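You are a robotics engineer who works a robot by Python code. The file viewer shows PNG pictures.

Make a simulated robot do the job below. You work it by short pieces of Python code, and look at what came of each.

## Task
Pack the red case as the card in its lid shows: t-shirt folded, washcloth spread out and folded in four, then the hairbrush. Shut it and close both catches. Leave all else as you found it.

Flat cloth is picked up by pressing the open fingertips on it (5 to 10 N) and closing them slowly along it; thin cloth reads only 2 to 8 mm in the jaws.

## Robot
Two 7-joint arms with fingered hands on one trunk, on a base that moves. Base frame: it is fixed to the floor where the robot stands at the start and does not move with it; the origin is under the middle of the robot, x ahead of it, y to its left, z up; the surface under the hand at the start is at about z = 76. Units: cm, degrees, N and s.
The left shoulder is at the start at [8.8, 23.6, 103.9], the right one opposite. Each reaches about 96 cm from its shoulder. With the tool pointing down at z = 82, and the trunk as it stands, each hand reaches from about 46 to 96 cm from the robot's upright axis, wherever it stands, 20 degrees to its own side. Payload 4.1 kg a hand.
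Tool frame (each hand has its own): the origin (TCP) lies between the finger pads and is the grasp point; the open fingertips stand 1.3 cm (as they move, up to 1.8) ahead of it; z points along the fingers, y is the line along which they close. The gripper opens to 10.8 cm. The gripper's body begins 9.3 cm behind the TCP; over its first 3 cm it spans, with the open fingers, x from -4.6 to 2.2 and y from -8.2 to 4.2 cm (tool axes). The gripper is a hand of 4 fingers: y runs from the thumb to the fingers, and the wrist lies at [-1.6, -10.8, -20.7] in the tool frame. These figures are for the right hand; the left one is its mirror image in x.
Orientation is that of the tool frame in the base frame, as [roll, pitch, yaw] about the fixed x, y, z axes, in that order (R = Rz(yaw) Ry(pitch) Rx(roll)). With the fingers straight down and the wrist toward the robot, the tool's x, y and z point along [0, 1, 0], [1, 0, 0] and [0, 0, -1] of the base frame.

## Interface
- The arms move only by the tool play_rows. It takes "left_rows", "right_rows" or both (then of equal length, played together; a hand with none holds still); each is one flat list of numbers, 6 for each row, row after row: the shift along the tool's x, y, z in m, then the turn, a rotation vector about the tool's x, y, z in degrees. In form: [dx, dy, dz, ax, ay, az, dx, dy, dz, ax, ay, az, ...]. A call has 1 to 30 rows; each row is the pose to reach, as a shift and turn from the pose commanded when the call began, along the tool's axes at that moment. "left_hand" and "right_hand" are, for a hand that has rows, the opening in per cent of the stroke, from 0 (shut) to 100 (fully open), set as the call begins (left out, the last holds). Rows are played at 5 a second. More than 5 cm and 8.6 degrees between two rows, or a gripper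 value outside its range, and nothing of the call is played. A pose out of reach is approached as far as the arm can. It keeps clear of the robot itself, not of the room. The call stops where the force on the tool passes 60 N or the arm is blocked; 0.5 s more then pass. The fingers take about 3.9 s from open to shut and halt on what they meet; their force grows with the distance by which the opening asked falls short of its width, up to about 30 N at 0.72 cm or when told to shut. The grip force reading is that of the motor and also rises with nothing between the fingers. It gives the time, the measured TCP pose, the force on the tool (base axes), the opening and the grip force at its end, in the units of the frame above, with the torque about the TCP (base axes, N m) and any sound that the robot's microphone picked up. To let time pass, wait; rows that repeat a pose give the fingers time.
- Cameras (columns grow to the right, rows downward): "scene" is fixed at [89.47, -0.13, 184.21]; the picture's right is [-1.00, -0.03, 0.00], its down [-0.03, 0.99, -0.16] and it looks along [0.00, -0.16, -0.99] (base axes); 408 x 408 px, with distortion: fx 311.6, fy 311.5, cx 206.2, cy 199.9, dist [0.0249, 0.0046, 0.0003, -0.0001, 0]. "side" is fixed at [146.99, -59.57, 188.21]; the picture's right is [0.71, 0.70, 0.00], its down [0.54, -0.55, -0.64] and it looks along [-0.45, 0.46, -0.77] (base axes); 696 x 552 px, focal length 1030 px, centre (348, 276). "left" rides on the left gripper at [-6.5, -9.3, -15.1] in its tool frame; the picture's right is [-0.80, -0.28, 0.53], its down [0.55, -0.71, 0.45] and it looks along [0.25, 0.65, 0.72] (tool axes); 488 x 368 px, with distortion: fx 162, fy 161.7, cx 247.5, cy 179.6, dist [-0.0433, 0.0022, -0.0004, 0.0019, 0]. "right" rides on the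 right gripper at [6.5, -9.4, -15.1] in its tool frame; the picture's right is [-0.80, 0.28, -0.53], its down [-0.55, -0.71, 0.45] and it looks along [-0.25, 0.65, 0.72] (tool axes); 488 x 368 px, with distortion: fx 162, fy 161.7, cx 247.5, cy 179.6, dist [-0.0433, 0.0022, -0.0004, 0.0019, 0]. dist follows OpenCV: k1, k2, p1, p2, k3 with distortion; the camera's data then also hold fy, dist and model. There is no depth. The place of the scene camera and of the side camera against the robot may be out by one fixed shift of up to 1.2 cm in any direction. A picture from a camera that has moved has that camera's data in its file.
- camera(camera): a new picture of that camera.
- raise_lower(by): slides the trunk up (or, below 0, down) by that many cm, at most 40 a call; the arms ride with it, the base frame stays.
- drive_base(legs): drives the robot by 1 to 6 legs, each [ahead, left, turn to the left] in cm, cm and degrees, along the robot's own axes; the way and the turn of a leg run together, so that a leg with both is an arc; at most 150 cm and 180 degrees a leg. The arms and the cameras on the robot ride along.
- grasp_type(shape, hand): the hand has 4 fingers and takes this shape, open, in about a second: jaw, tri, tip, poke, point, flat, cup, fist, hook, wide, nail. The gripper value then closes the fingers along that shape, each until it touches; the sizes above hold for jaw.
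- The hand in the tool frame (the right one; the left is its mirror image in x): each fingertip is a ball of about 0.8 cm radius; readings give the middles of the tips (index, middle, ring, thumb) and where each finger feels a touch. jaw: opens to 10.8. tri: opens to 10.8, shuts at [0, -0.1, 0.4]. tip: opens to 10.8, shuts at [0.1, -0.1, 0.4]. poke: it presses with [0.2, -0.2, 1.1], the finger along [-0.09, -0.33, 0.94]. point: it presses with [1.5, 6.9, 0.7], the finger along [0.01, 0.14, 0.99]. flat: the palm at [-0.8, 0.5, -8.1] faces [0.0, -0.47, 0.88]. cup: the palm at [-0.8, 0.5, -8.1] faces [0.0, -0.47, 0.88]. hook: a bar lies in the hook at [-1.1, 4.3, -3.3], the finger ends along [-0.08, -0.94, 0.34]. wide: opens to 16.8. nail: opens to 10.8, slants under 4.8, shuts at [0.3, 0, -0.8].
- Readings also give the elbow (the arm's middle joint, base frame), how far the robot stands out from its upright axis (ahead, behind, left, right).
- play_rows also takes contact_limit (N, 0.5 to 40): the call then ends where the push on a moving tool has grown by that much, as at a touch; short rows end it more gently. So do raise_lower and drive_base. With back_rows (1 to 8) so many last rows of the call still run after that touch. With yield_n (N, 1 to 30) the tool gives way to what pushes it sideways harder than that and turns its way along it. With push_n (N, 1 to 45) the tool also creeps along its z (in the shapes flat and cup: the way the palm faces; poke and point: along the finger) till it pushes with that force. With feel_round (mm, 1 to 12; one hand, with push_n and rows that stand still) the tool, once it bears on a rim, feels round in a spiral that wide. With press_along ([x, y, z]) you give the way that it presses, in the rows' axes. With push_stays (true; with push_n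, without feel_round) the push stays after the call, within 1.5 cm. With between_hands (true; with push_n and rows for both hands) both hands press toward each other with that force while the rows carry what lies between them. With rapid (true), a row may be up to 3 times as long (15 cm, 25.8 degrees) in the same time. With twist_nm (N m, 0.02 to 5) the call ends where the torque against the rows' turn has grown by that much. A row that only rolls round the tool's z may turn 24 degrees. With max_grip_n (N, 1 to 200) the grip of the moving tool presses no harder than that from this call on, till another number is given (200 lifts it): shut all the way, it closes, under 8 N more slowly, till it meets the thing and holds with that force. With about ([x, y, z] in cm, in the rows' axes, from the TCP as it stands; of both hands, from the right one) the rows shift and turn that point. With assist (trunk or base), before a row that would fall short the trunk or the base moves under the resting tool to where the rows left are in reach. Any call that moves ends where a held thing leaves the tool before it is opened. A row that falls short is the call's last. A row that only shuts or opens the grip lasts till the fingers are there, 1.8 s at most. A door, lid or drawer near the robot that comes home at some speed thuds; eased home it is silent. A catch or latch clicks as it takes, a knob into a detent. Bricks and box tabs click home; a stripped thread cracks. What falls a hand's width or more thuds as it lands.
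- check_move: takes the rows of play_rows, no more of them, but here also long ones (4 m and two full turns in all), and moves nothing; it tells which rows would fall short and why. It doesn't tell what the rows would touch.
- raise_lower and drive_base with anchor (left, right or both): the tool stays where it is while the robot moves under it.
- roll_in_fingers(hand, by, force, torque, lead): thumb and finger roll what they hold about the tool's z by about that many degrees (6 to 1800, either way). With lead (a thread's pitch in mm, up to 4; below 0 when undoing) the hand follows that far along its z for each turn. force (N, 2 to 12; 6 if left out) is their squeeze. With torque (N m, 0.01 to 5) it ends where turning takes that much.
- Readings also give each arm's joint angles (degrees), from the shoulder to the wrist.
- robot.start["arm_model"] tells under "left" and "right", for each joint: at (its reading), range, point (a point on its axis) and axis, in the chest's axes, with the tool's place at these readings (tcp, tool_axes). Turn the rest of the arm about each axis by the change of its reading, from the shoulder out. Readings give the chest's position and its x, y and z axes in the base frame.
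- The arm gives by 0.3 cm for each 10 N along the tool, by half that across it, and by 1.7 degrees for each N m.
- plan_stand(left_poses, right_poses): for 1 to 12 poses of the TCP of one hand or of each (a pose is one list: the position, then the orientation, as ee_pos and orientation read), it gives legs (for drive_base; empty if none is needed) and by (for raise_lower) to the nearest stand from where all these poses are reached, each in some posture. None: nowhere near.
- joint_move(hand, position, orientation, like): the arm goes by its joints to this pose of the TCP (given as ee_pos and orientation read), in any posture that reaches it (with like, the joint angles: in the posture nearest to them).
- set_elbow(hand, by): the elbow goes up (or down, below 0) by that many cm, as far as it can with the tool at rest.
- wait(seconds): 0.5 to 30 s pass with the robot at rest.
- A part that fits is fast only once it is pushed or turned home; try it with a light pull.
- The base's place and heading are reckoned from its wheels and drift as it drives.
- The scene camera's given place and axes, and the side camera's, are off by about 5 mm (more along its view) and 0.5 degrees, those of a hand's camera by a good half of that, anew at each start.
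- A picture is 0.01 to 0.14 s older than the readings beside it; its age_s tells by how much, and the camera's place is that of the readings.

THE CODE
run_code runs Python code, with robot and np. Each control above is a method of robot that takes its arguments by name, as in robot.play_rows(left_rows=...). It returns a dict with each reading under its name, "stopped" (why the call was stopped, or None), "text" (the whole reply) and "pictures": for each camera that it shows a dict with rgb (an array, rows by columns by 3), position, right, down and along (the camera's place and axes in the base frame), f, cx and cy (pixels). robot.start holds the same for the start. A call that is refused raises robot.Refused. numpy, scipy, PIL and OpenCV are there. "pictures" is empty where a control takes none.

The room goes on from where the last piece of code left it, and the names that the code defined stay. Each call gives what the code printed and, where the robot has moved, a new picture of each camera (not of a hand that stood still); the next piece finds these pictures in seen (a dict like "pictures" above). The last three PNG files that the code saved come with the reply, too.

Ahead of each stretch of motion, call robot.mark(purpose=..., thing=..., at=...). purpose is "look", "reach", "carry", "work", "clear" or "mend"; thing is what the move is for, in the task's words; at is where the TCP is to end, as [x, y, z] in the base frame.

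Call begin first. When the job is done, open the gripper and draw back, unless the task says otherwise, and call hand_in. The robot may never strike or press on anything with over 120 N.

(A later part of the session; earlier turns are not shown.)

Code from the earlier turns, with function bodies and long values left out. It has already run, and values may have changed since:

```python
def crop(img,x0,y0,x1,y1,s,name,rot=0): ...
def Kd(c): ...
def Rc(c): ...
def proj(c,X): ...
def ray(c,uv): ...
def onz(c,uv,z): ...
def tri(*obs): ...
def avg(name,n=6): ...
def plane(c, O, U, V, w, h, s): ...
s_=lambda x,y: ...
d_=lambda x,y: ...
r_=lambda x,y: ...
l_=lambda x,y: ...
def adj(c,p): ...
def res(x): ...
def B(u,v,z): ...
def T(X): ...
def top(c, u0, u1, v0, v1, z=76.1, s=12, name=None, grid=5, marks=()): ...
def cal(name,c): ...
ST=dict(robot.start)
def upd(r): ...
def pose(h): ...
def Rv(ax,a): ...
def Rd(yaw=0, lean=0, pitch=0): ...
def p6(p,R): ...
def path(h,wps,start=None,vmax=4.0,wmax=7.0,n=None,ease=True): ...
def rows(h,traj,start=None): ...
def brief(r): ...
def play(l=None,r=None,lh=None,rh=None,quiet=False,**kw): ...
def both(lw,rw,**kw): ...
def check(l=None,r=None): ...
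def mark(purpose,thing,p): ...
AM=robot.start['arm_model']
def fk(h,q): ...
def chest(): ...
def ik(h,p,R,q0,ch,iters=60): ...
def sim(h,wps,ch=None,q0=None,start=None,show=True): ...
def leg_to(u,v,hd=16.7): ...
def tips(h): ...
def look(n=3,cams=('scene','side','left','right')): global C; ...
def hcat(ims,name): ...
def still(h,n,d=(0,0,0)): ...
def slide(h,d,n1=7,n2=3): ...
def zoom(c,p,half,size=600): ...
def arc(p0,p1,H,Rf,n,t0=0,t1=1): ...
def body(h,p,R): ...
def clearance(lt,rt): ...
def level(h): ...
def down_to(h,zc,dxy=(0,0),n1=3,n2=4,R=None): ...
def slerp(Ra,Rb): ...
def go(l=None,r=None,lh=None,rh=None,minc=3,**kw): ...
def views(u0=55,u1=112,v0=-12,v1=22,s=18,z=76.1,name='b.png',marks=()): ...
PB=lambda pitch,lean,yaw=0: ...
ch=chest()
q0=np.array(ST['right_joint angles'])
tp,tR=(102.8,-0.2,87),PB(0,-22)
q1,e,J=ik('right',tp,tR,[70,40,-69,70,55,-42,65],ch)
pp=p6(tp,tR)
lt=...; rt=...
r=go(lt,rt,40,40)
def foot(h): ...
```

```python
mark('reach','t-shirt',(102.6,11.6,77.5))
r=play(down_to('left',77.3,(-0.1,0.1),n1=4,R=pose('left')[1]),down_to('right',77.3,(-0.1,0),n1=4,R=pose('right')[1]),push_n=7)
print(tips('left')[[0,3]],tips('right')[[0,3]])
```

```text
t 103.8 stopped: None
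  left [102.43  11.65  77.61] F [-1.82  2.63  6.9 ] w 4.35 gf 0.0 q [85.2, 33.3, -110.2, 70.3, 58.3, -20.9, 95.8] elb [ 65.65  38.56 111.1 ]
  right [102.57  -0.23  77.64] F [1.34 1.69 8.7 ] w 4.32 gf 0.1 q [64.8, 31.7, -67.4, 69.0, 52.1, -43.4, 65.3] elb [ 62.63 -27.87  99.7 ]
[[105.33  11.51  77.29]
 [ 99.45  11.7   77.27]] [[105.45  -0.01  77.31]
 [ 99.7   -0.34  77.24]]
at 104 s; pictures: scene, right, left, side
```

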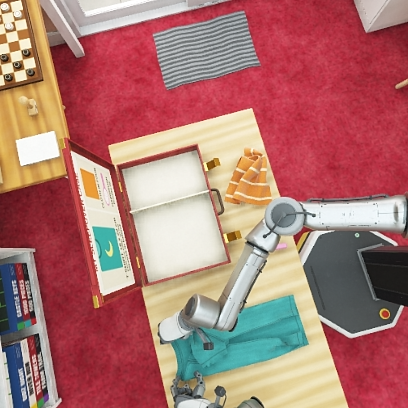

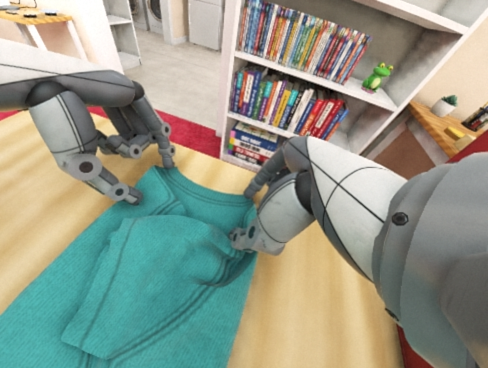

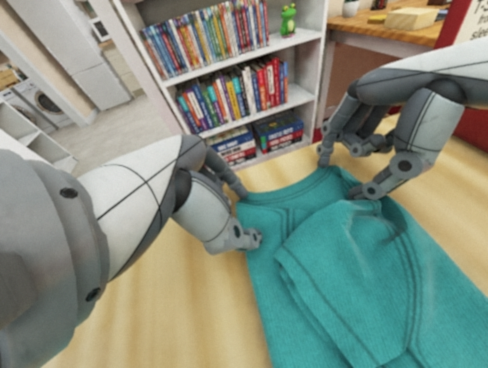

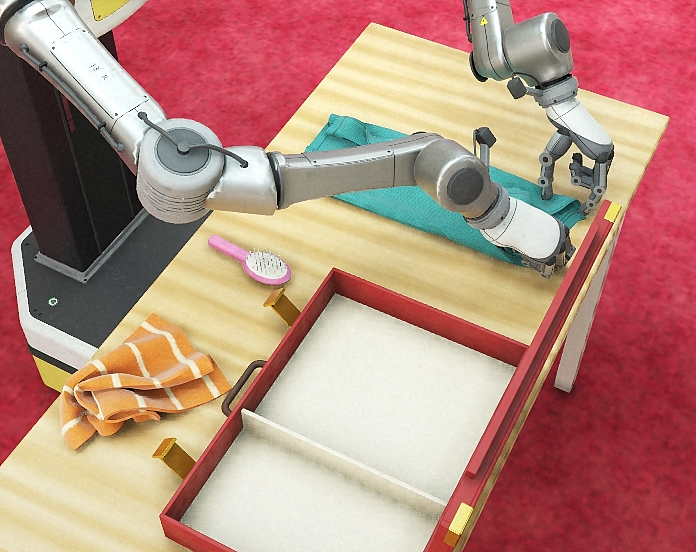

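```python
def tipfwd(h,a,dz=-0.1):
    p,R=pose(h); th=tips(h)[3]; Q=Rv([0,1,0],a); return [(th+Q@(p-th)+[0,0,dz],Q@R)]*3
mark('work','t-shirt',(101,11.6,77.5))
r=play(tipfwd('left',3),tipfwd('right',3),push_n=8,quiet=True)
print(tips('left')[[0,3]],tips('right')[[0,3]])
r=play(slide('left',(-1.6,0,0),8,5),slide('right',(-1.6,0,0),8,5),0,0,push_n=7)
print(tips('left')[[0,3]],tips('right')[[0,3]])
look(2)
hcat([zoom(C['left'],pose('right')[0],7),zoom(C['right'],pose('left')[0],7)],'a.png')
```

```text
[[105.38  11.49  77.04]
 [ 99.49  11.76  77.2 ]] [[105.52  -0.07  77.05]
 [ 99.65  -0.25  77.31]]
t 107.8 stopped: None
  left [100.89  11.58  77.48] F [-1.93 -2.24  8.4 ] w 0.0 gf 29.7 q [86.5, 34.2, -111.4, 73.1, 62.6, -21.2, 94.3] elb [ 65.64  38.88 112.1 ]
  right [100.99  -0.4   77.51] F [-0.24 -0.45  7.2 ] w 0.0 gf 30.2 q [64.4, 32.8, -67.1, 71.9, 54.0, -46.3, 65.6] elb [ 62.37 -28.74  99.9 ]
[[101.6   11.17  77.09]
 [ 99.95  11.34  77.25]] [[101.46   0.03  77.12]
 [ 99.78  -0.23  77.31]]
at 109 s; pictures: scene, right, left, side, a.png
```

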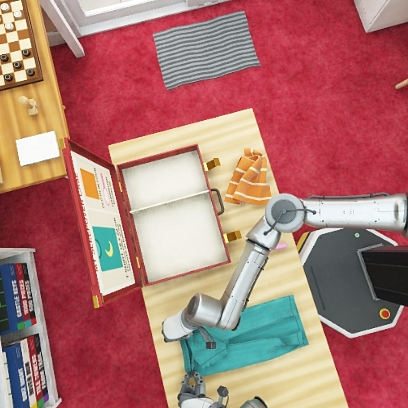

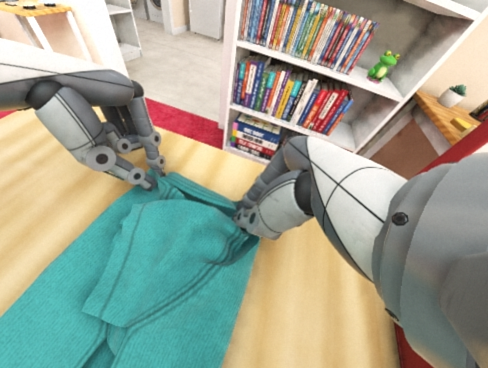

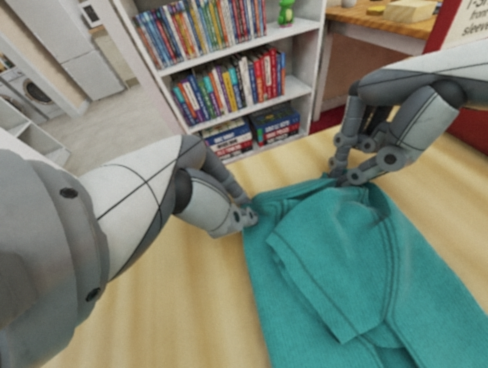

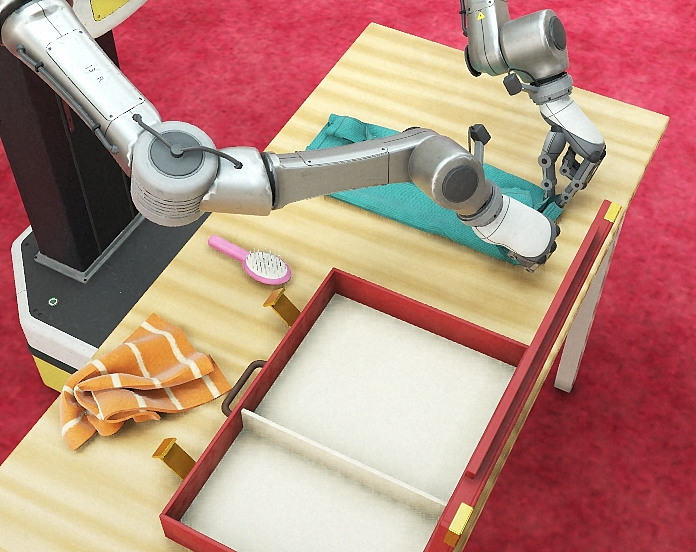

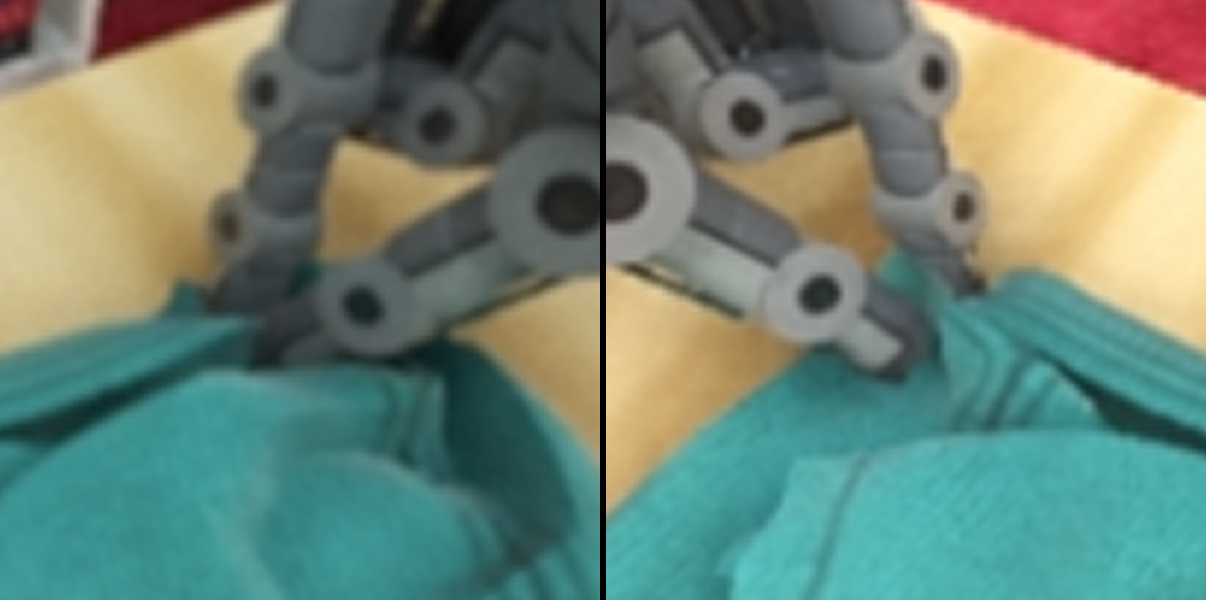

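```python
Lp0,LR0=pose('left'); Rp0,RR0=pose('right')
Lp1,Rp1=np.array([69.0,11.4,80.0]),np.array([69.0,-0.6,80.0])
pf=lambda s:55*np.clip((s-0.2)/0.8,0,1)**1.2
LR=lambda s:Rv([0,1,0],-pf(s))@LR0
RR=lambda s:Rv([0,1,0],-pf(s))@RR0
lt=arc(Lp0,Lp1,11.0,LR,24); rt=arc(Rp0,Rp1,11.0,RR,24)
x=check(lt,rt); print(clearance(lt,rt))
mark('work','t-shirt',lt[11][0])
r=go(lt[:12],rt[:12])
look(2); crop(C['side']['rgb'],265,60,600,290,4,'a.png')
```

```text
every row is in reach
left fingertips at the last pose, as now bent (base frame): [[63.6, 30.6, 80.0], [57.6, 32.5, 82.8], [56.9, 34.4, 82.8], [62.5, 30.4, 78.8]]
right fingertips at the last pose, as now bent (base frame): [[66.7, 19.9, 79.8], [62.8, 15.0, 82.8], [63.2, 13.0, 82.6], [65.7, 19.4, 78.7]]
[6, 6, 6, 6, 6, 6, 6, 6, 6, 6, 6, 6, 6, 6, 6, 6, 6, 6, 6, 6, 6, 6, 6, 6]
min clearance 6 rows 12
t 111.9 stopped: None
  left [84.91 11.47 89.35] F [-1.18  0.25  0.  ] w 0.0 gf 29.7 q [82.5, 56.0, -99.5, 120.9, 14.7, -52.9, 125.1] elb [ 59.74  51.92 114.7 ]
  right [85.02 -0.43 89.4 ] F [-0.6  -3.06  1.3 ] w 0.0 gf 29.9 q [53.9, 50.0, -62.4, 122.0, 20.9, -65.4, 93.2] elb [ 55.7 -40.2  99.4]
at 117 s; pictures: scene, right, left, side, a.png
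```

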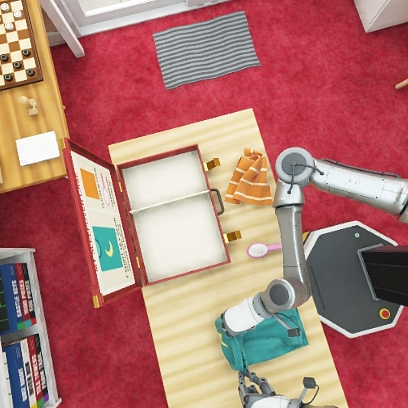

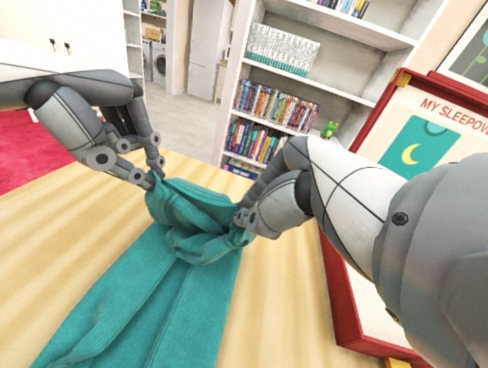

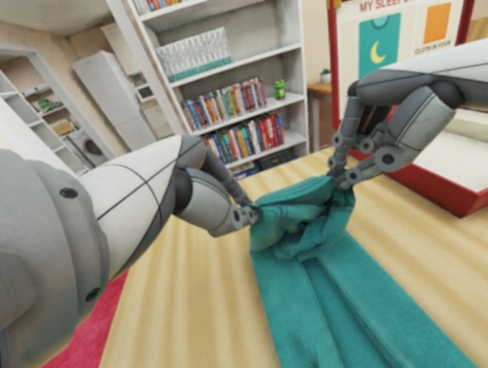

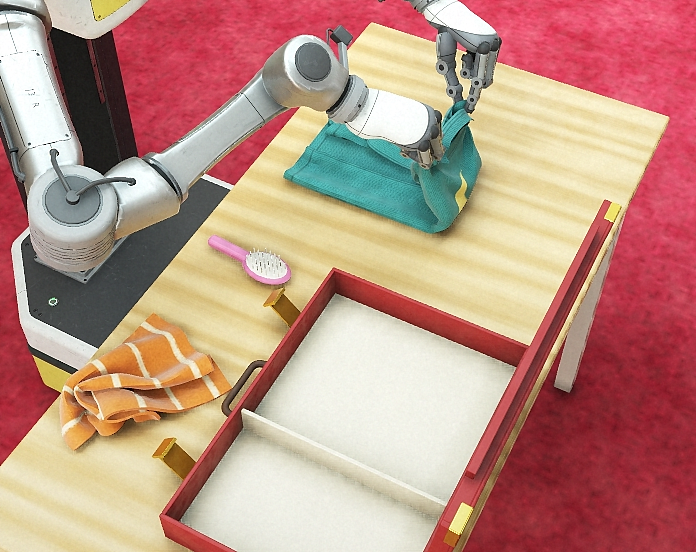

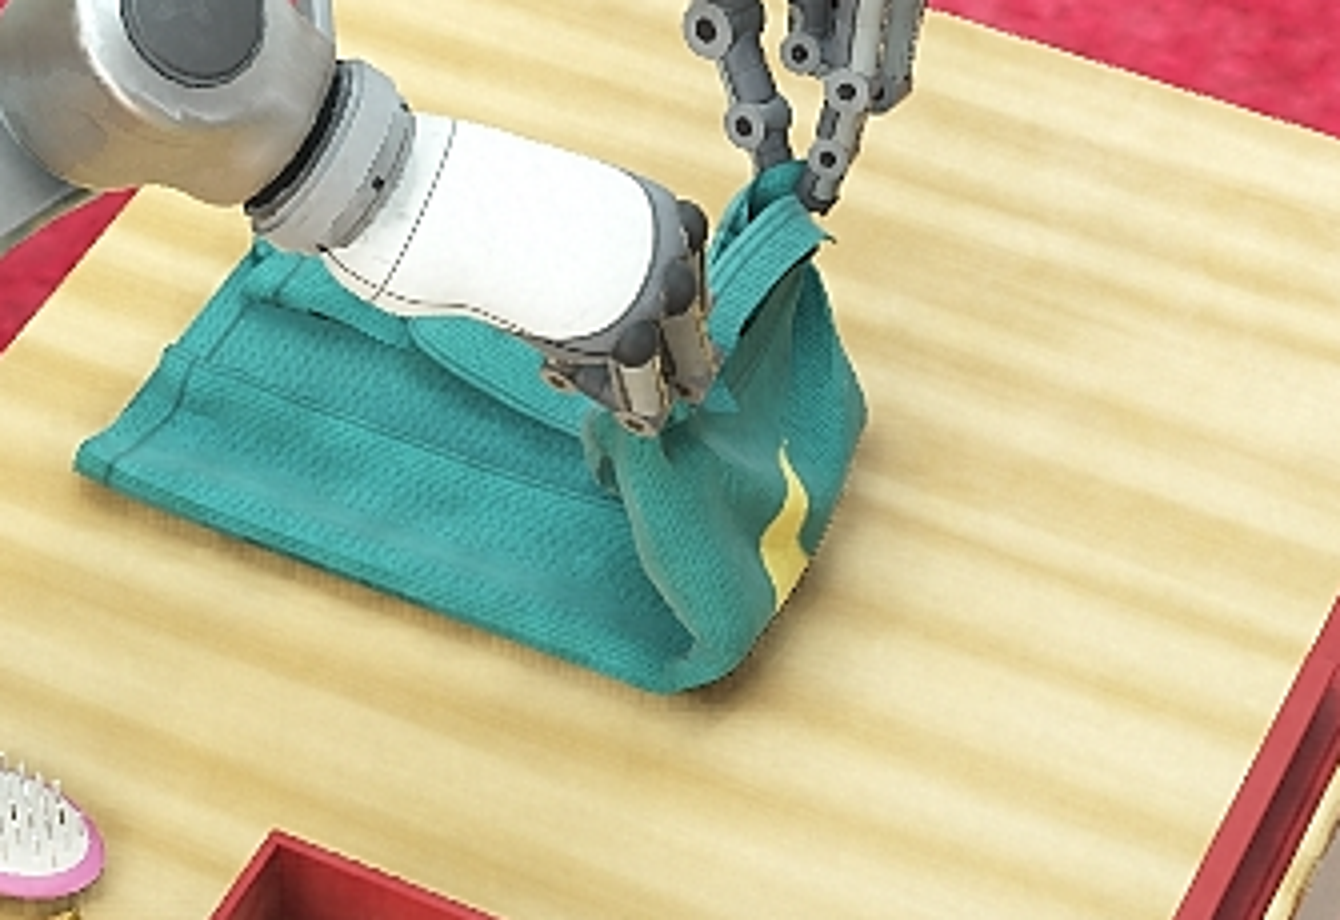

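```python
mark('work','t-shirt',lt[-1][0])
r=go(lt[12:],rt[12:])
look(2); crop(C['side']['rgb'],230,60,520,270,4.5,'a.png'); views(52,92,-10,22,s=19)
```

```text
min clearance 6 rows 12
t 122.7 stopped: None
  left [69.07 11.41 80.02] F [-3.32  0.06  1.4 ] w 0.0 gf 30.2 q [55.9, 43.1, -115.2, 121.2, -54.0, -93.9, 132.8] elb [56.76 50.   95.8 ]
  right [68.95 -0.67 79.98] F [-0.74 -0.72  0.3 ] w 0.0 gf 30.0 q [19.3, 46.4, -72.7, 120.8, -66.2, -59.4, 115.0] elb [ 39.02 -42.19  84.6 ]
at 128 s; pictures: scene, right, left, side, a.png, b.png
```

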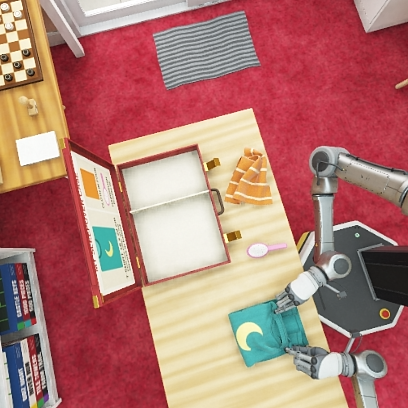

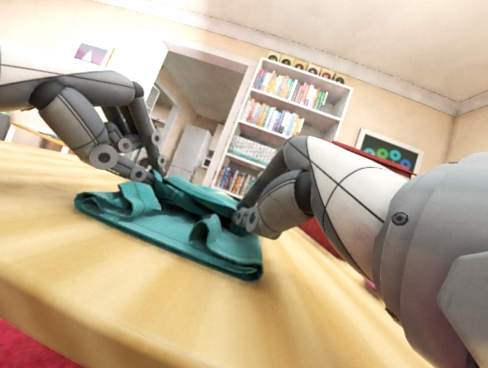

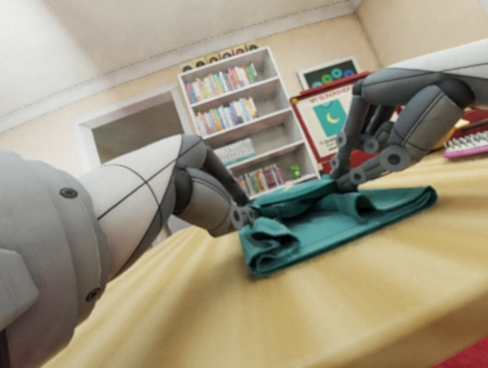

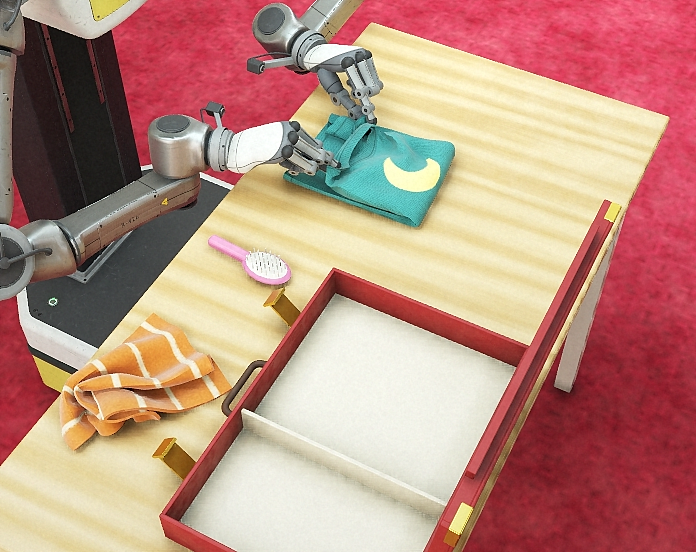

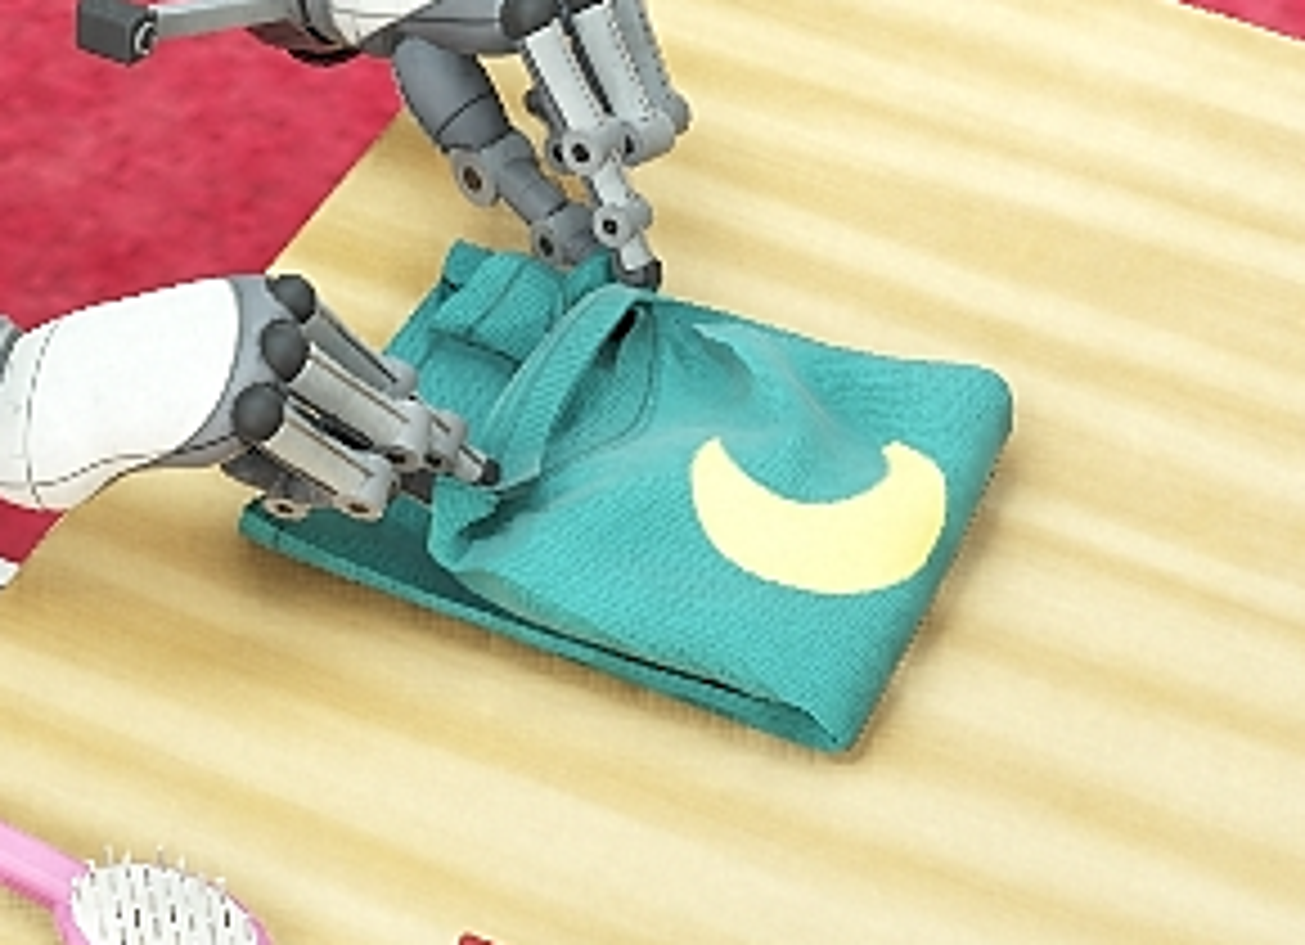

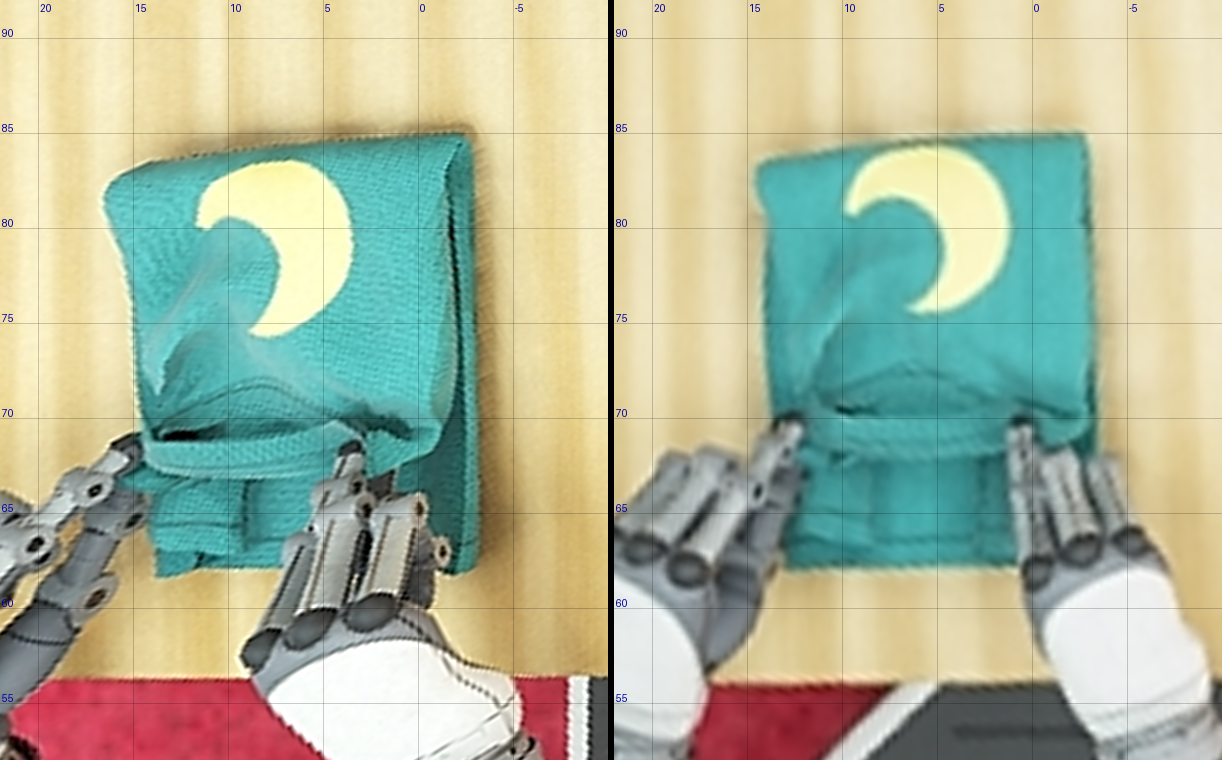

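```python
pl,Rl=pose('left'); pr,Rr_=pose('right')
mark('work','t-shirt',pr+[-2.3,0,0])
r=go(path('left',[(pl+[-0.7,0,0.1],Rl)],n=5),path('right',[(pr+[-2.3,0,0.1],Rr_)],n=5),quiet=True)
pl,Rl=pose('left'); pr,Rr_=pose('right')
Q=Rv([0,1,0],22)
lt=path('left',[(pl+[0,0,0.7],Rl)],n=4); lt+=path('left',[(pl+[-3.5,0.5,1.0],Rv([0,1,0],6)@Rl),(pl+[-5.5,4,6],Q@Rl)],start=lt[-1],n=8)
rt=path('right',[(pr+[0,0,0.7],Rr_)],n=4); rt+=path('right',[(pr+[-3.5,-0.5,1.0],Rv([0,1,0],6)@Rr_),(pr+[-4.5,-4,6],Q@Rr_)],start=rt[-1],n=8)
mark('clear','t-shirt',lt[-1][0])
r=go(lt,rt,28,28)
look(2); crop(C['side']['rgb'],230,60,520,270,4.5,'a.png'); views(52,92,-10,22,s=19)
```

```text
min clearance 7 rows 5
NOT MOVED ['left hand would fall short: row 11, 12 (row 11: joint 4 at its end (1 is at the shoulder); short by 1.1 cm and 2.0 degrees; the last pose is in reach with the trunk moved by 5.0 cm; with assist the robot looks for a place from which the rows are in reach)\nleft fingertips at the last pose, as now bent (base frame): [[56.7, 32.8, 86.1], [51.9, 35.0, 90.7], [51.3, 36.9, 90.7], [55.3, 32.5, 85.5]]', 'right hand would fall short: row 11, 12 (row 11: joint 4 at its end (1 is at the shoulder); short by 1.6 cm and 3.0 degrees; the last pose is in reach with the trunk moved by 5.0 cm; with assist the robot looks for a place from which the rows are in reach)\nright fingertips at the last pose, as now bent (base frame): [[61.4, 14.1, 86.0], [58.9, 9.6, 90.7], [59.3, 7.5, 90.6], [60.1, 13.5, 85.4]]'] [7, 7, 7, 7, 7, 7, 8, 9, 10, 12, 13, 14]
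at 138 s; pictures: scene, right, left, side, a.png, b.png
```

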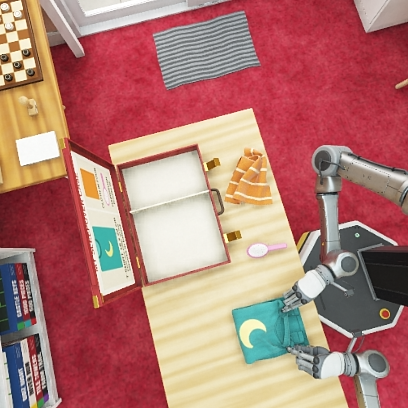

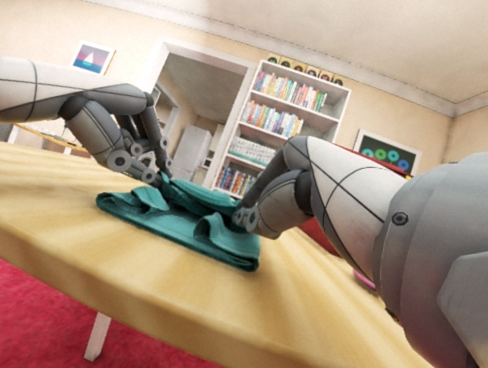

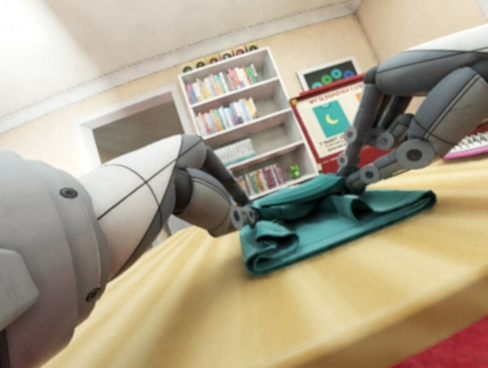

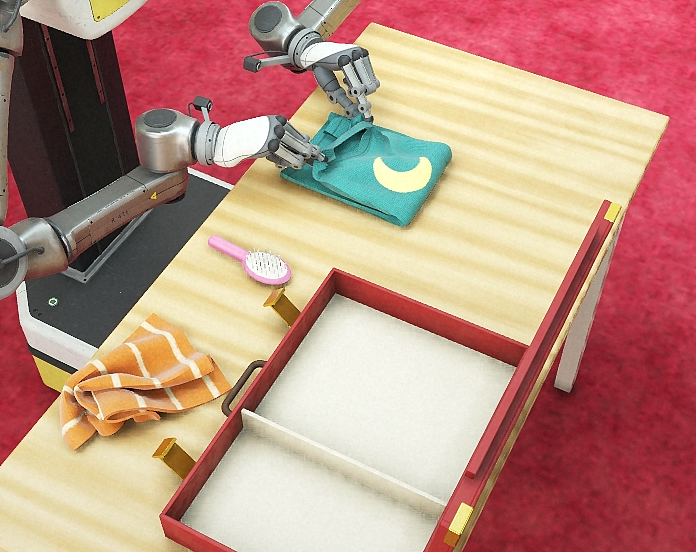

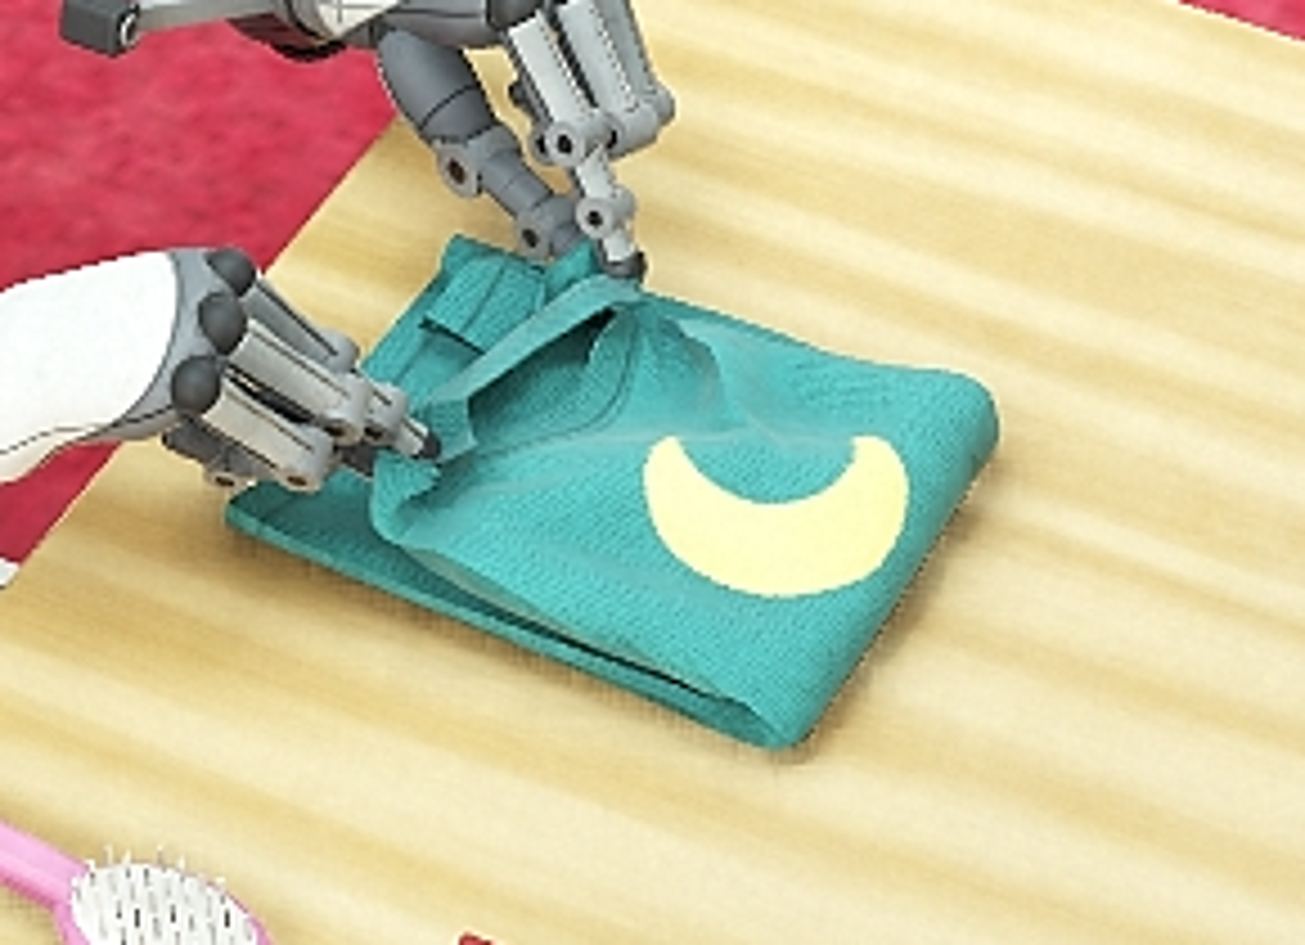

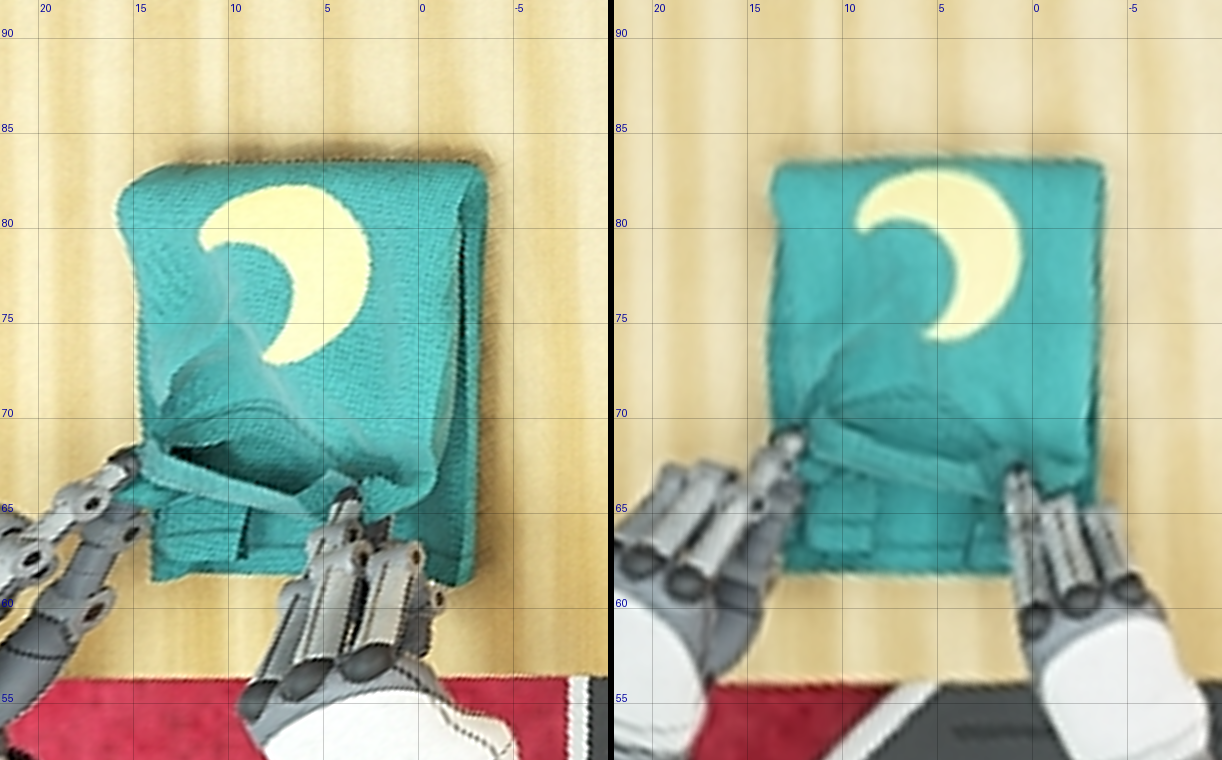

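```python
pl,Rl=pose('left'); pr,Rr_=pose('right')
lt=path('left',[(pl+[0,0,0.7],Rl)],n=4); lt+=path('left',[(pl+[-2.8,1.0,0.9],Rl),(pl+[-2.5,7,3],Rv([0,1,0],8)@Rl)],start=lt[-1],n=7)
rt=path('right',[(pr+[0,0,0.7],Rr_)],n=4); rt+=path('right',[(pr+[-2.6,-1.0,0.9],Rr_),(pr+[-1.5,-7,3],Rv([0,1,0],8)@Rr_)],start=rt[-1],n=7)
mark('clear','t-shirt',lt[-1][0])
r=go(lt,rt,28,28)
look(2); crop(C['side']['rgb'],230,60,520,270,4.5,'a.png'); views(52,92,-10,22,s=19)
```

```text
min clearance 7 rows 11
t 142.8 stopped: None
  left [65.94 18.39 83.16] F [-2.93  0.67  0.5 ] w 3.4 gf 0.0 q [55.1, 58.7, -116.0, 134.9, -54.3, -87.2, 133.2] elb [ 52.25  57.93 100.9 ]
  right [65.11 -7.53 83.07] F [-1.69  0.3  -0.4 ] w 2.94 gf 0.0 q [15.7, 61.1, -71.1, 135.1, -57.4, -59.1, 114.2] elb [ 35.43 -48.95  91.2 ]
at 143 s; pictures: scene, right, left, side, a.png, b.png
```

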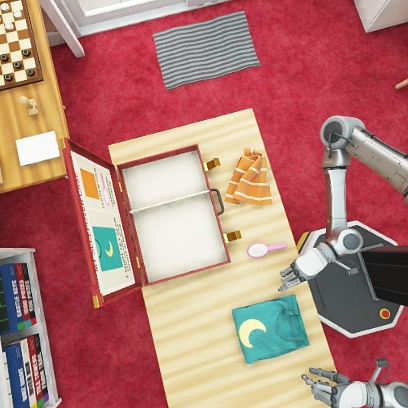

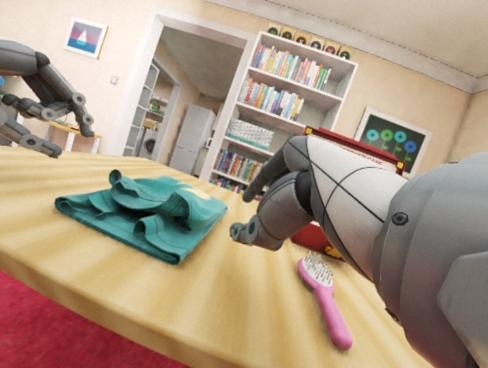

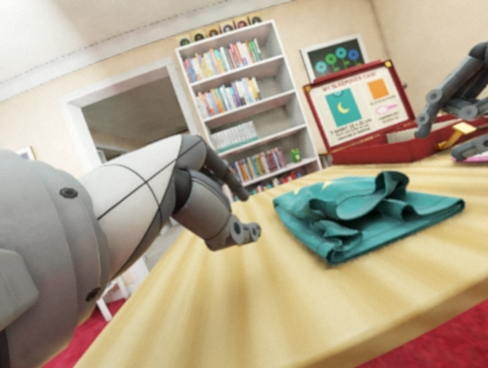

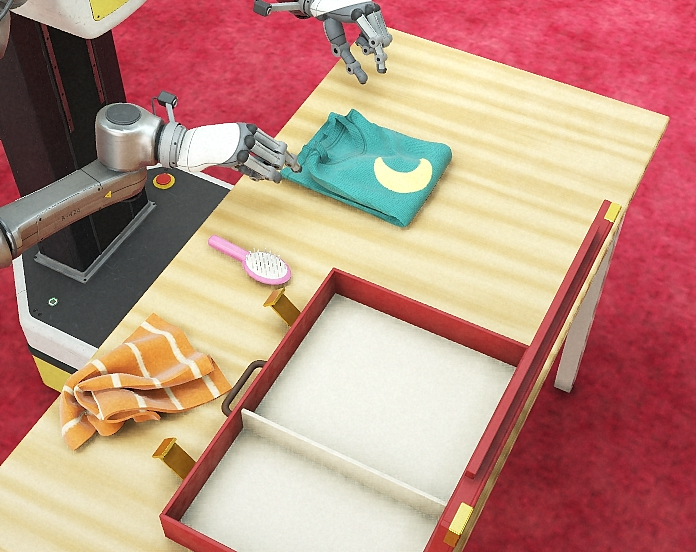

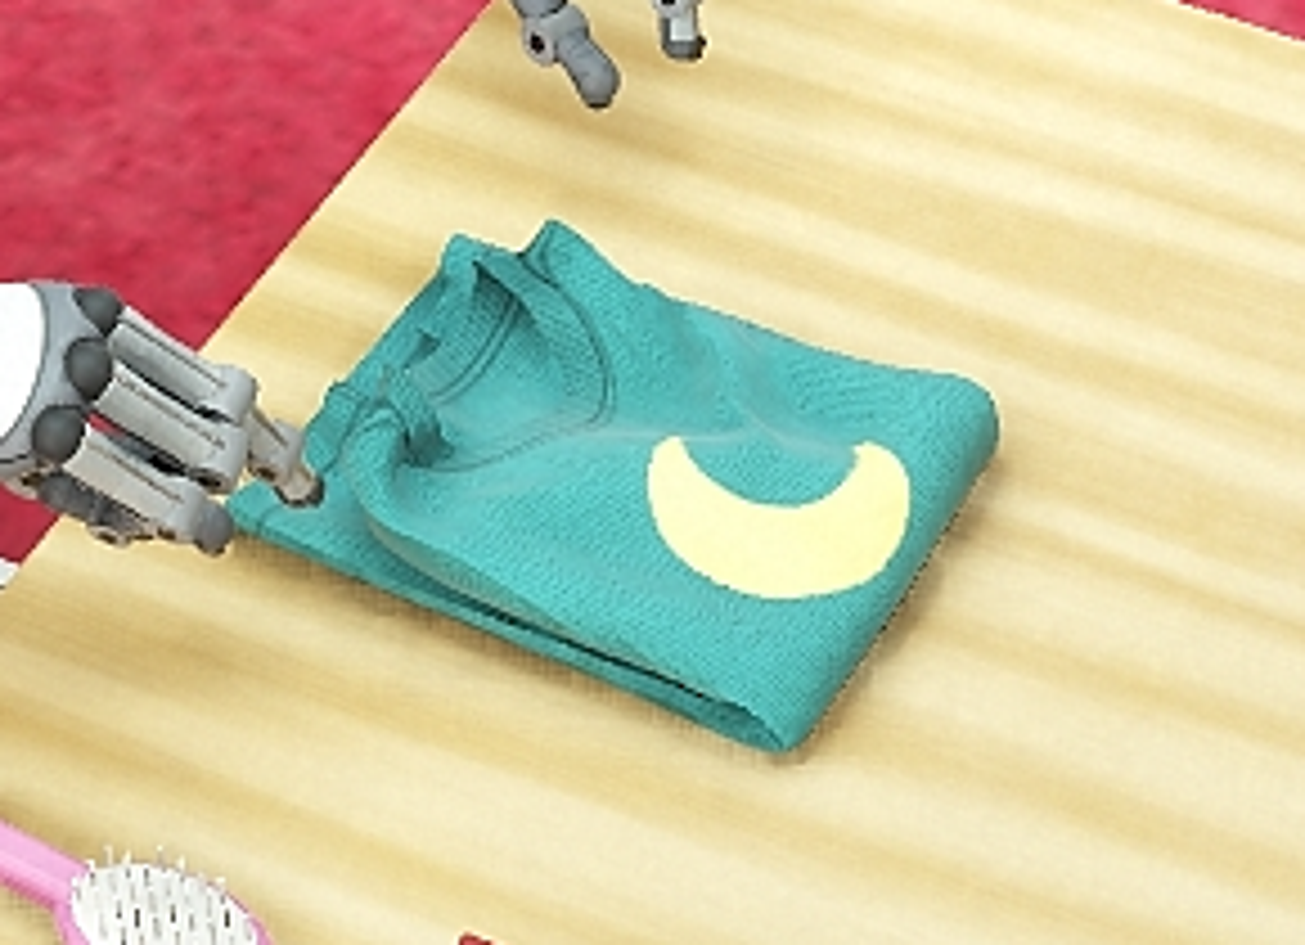

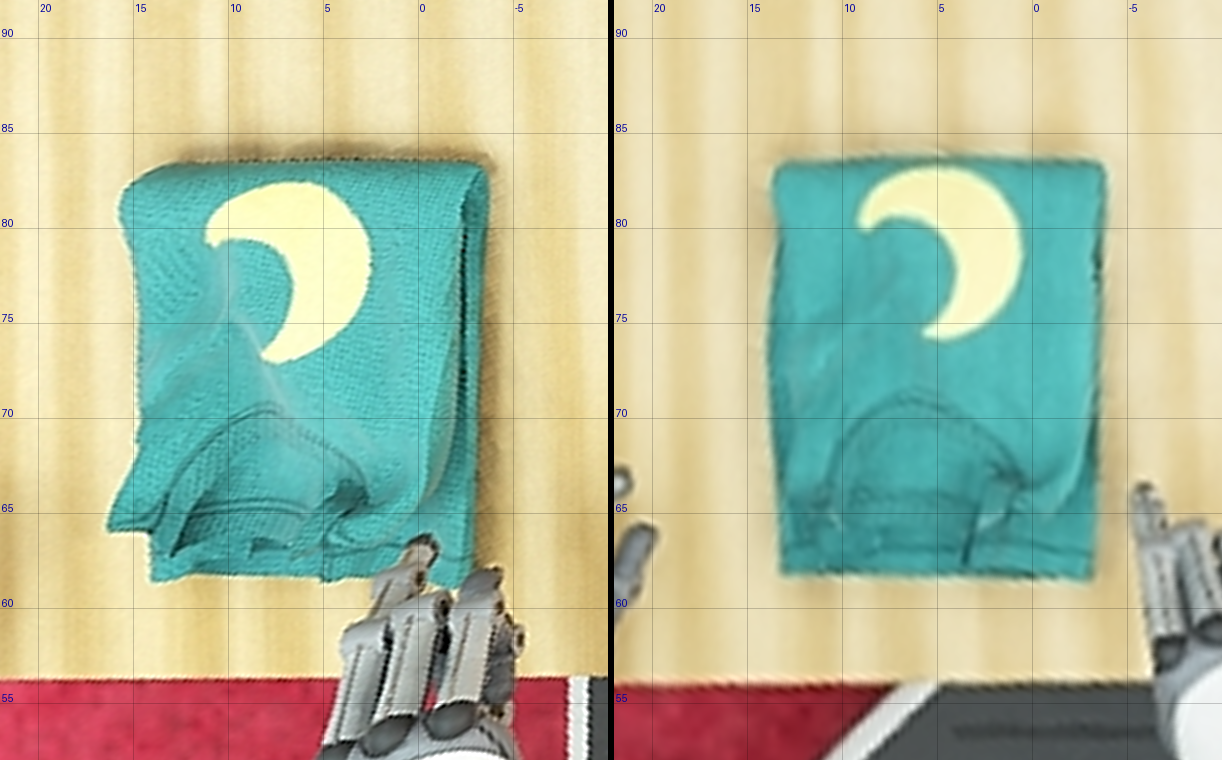

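```python
cp,cR=chest(); print(cp)
def lin(a,b,n): return [a+(b-a)*i/n for i in range(1,n+1)]
for h,y0,y1,bv in (('right',120,-60,6.5),('right',100,-80,6.5),('left',-120,60,-17),('left',-135,45,-17),('right',120,-60,-17)):
  for dz in (0,8):
    ch=(np.array([cp[0],bv,cp[2]+dz]),cR); sg=1 if h=='left' else -1
    wps=[((72,5+10*sg,88),Rd(y0*0.3,0,15)),((72.6,5.2,84),Rd(y0*0.7)),((72.6,5.2,78),Rd(y0))]+[((72.6+5.4*s,5.2-3*s,78),Rd(y0+(y1-y0)*s)) for s in (.25,.5,.75,1)]
    q=np.array(ST[h+'_joint angles']); qs=[]; E=0
    for w in wps:
        q,e=sim(h,[w],ch,q0=q,show=False); E=max(E,e); qs.append(q)
    qs=np.array(qs); rg=np.array(AM[h]['range'])
    print(h,y0,y1,bv,dz,'err %.1f'%E,'margins',np.minimum(qs-rg[:,0],rg[:,1]-qs).min(0).round(0),qs[2].round(0),qs[-1].round(0))
```

```text
[ 19.33   6.65 110.88]
right 120 -60 6.5 0 err 0.0 margins [65. 49. 30.  4. 44.  2. 19.] [ 82.  42. -88. 101. 120. -50. -61.] [  75.   26.  -85.  106.   59. -113.  153.]
right 120 -60 6.5 8 err 0.0 margins [ 70.  44.   2.  11. 114.   2.  25.] [ 100.   25. -145.   89.   25.   34.   39.] [  62.   21.  -82.   97.   44. -113.  147.]
right 100 -80 6.5 0 err 1.1 margins [82. 46. 46.  3. 55.  6.  2.] [  88.   45. -100.  111.  109.  -30.  -34.] [  88.   23.  -97.   98.   82. -103.  170.]
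right 100 -80 6.5 8 err 0.0 margins [ 67.  41.   3.  10. 100.   2.   5.] [ 103.   26. -144.  103.   64.   19.   18.] [  69.   18.  -85.   90.   61. -113.  167.]
left -120 60 -17 0 err 0.0 margins [ 68.  48.   2.  16. 105.  19.  18.] [ 72.  63. -96.  86. -44.  63.  75.] [  82.   48. -101.  119.   59.  -96.  154.]
left -120 60 -17 8 err 31.4 margins [61.  2. 63.  5.  2. 26.  2.] [ 56.  57. -79.  77. -58.  67.  76.] [  -5.  -21.    9.  139. -162.   76.  170.]
left -135 45 -17 0 err 32.9 margins [75.  2. 67.  2.  2. 13.  2.] [ 65.  58. -80.  80. -56.  80.  70.] [   9.  -21.    9.  142. -162.   99.  170.]
left -135 45 -17 8 err 28.3 margins [68.  2. 76.  9.  2. 27.  2.] [ 54.  51. -71.  72. -66.  81.  67.] [   2.  -21.   13.  135. -162.   82.  170.]
right 120 -60 -17 0 err 0.0 margins [86. 11. 61. 19. 59.  3. 30.] [ 80.   9. -75.  74. 105. -59. -48.] [  80.  -12.  -78.   58.   53. -112.  142.]
right 120 -60 -17 8 err 0.0 margins [86.  3. 51. 26. 56.  9. 38.] [ 77.   4. -82.  66. 108. -53. -57.] [  69.  -20.  -74.   42.   36. -106.  134.]
at 143 s; pictures: none, as the robot has not moved
```

```python
c0=np.array([72.7,5.1,0]); c1=np.array([78.0,2.5,0])
def yawpath(p0,p1,y0,y1,n,ease=True):
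    out=[]
    for i in range(1,n+1):
        s=i/n
        if ease: s=0.6*s+0.4*(1-np.cos(np.pi*s))/2
        out.append((np.array(p0)+(np.array(p1)-np.array(p0))*s,Rd(y0+(y1-y0)*s)))
    return out
rt=path('right',[((72,-5,86.5),Rd(45,-5,15)),(c0+[0.5,-2,86],Rd(100)),(c0+[0,0,81.5],Rd(130))])
lt=path('left',[((71,25,86),PB(25,18)),((74,30,86),PB(10,15))],n=len(rt))
tw=yawpath(c0+[0,0,78],c1+[0,0,78],130,-50,12,False)
x=check(None,rt[1::2]+[(c0+[0,0,78],Rd(130))]+tw); print(len(rt))
if x['text'].startswith('every'):
    mark('reach','t-shirt',rt[-1][0])
    r=go(lt,rt,40,100)
    if r: look(2); views(52,92,-10,22,s=19,marks=foot('right')); print(tips('right'))
```

```text
every row is in reach
right fingertips at the last pose, as now bent (base frame): [[76.0, 23.5, 77.5], [73.2, 24.2, 83.1], [71.9, 23.0, 84.0], [72.1, 26.0, 77.7]]
25
min clearance 17 rows 25
t 149.0 stopped: None
  left [73.94 30.01 85.97] F [-1.14 -1.02 -0.1 ] w 4.4 gf 0.0 q [82.6, 83.9, -116.1, 137.1, 2.5, -44.6, 122.9] elb [ 45.78  63.52 119.2 ]
  right [72.79  5.09 81.48] F [-1.31 -0.55  0.7 ] w 10.23 gf 0.1 q [105.6, 34.3, -133.6, 89.0, -1.9, 46.9, 58.1] elb [ 64.54 -22.91 123.7 ]
[[69.14  9.5  81.11]
 [73.86  5.35 86.55]
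 [75.44  6.21 87.48]
 [77.32  0.82 81.29]]
at 149 s; pictures: scene, right, left, side, b.png
```

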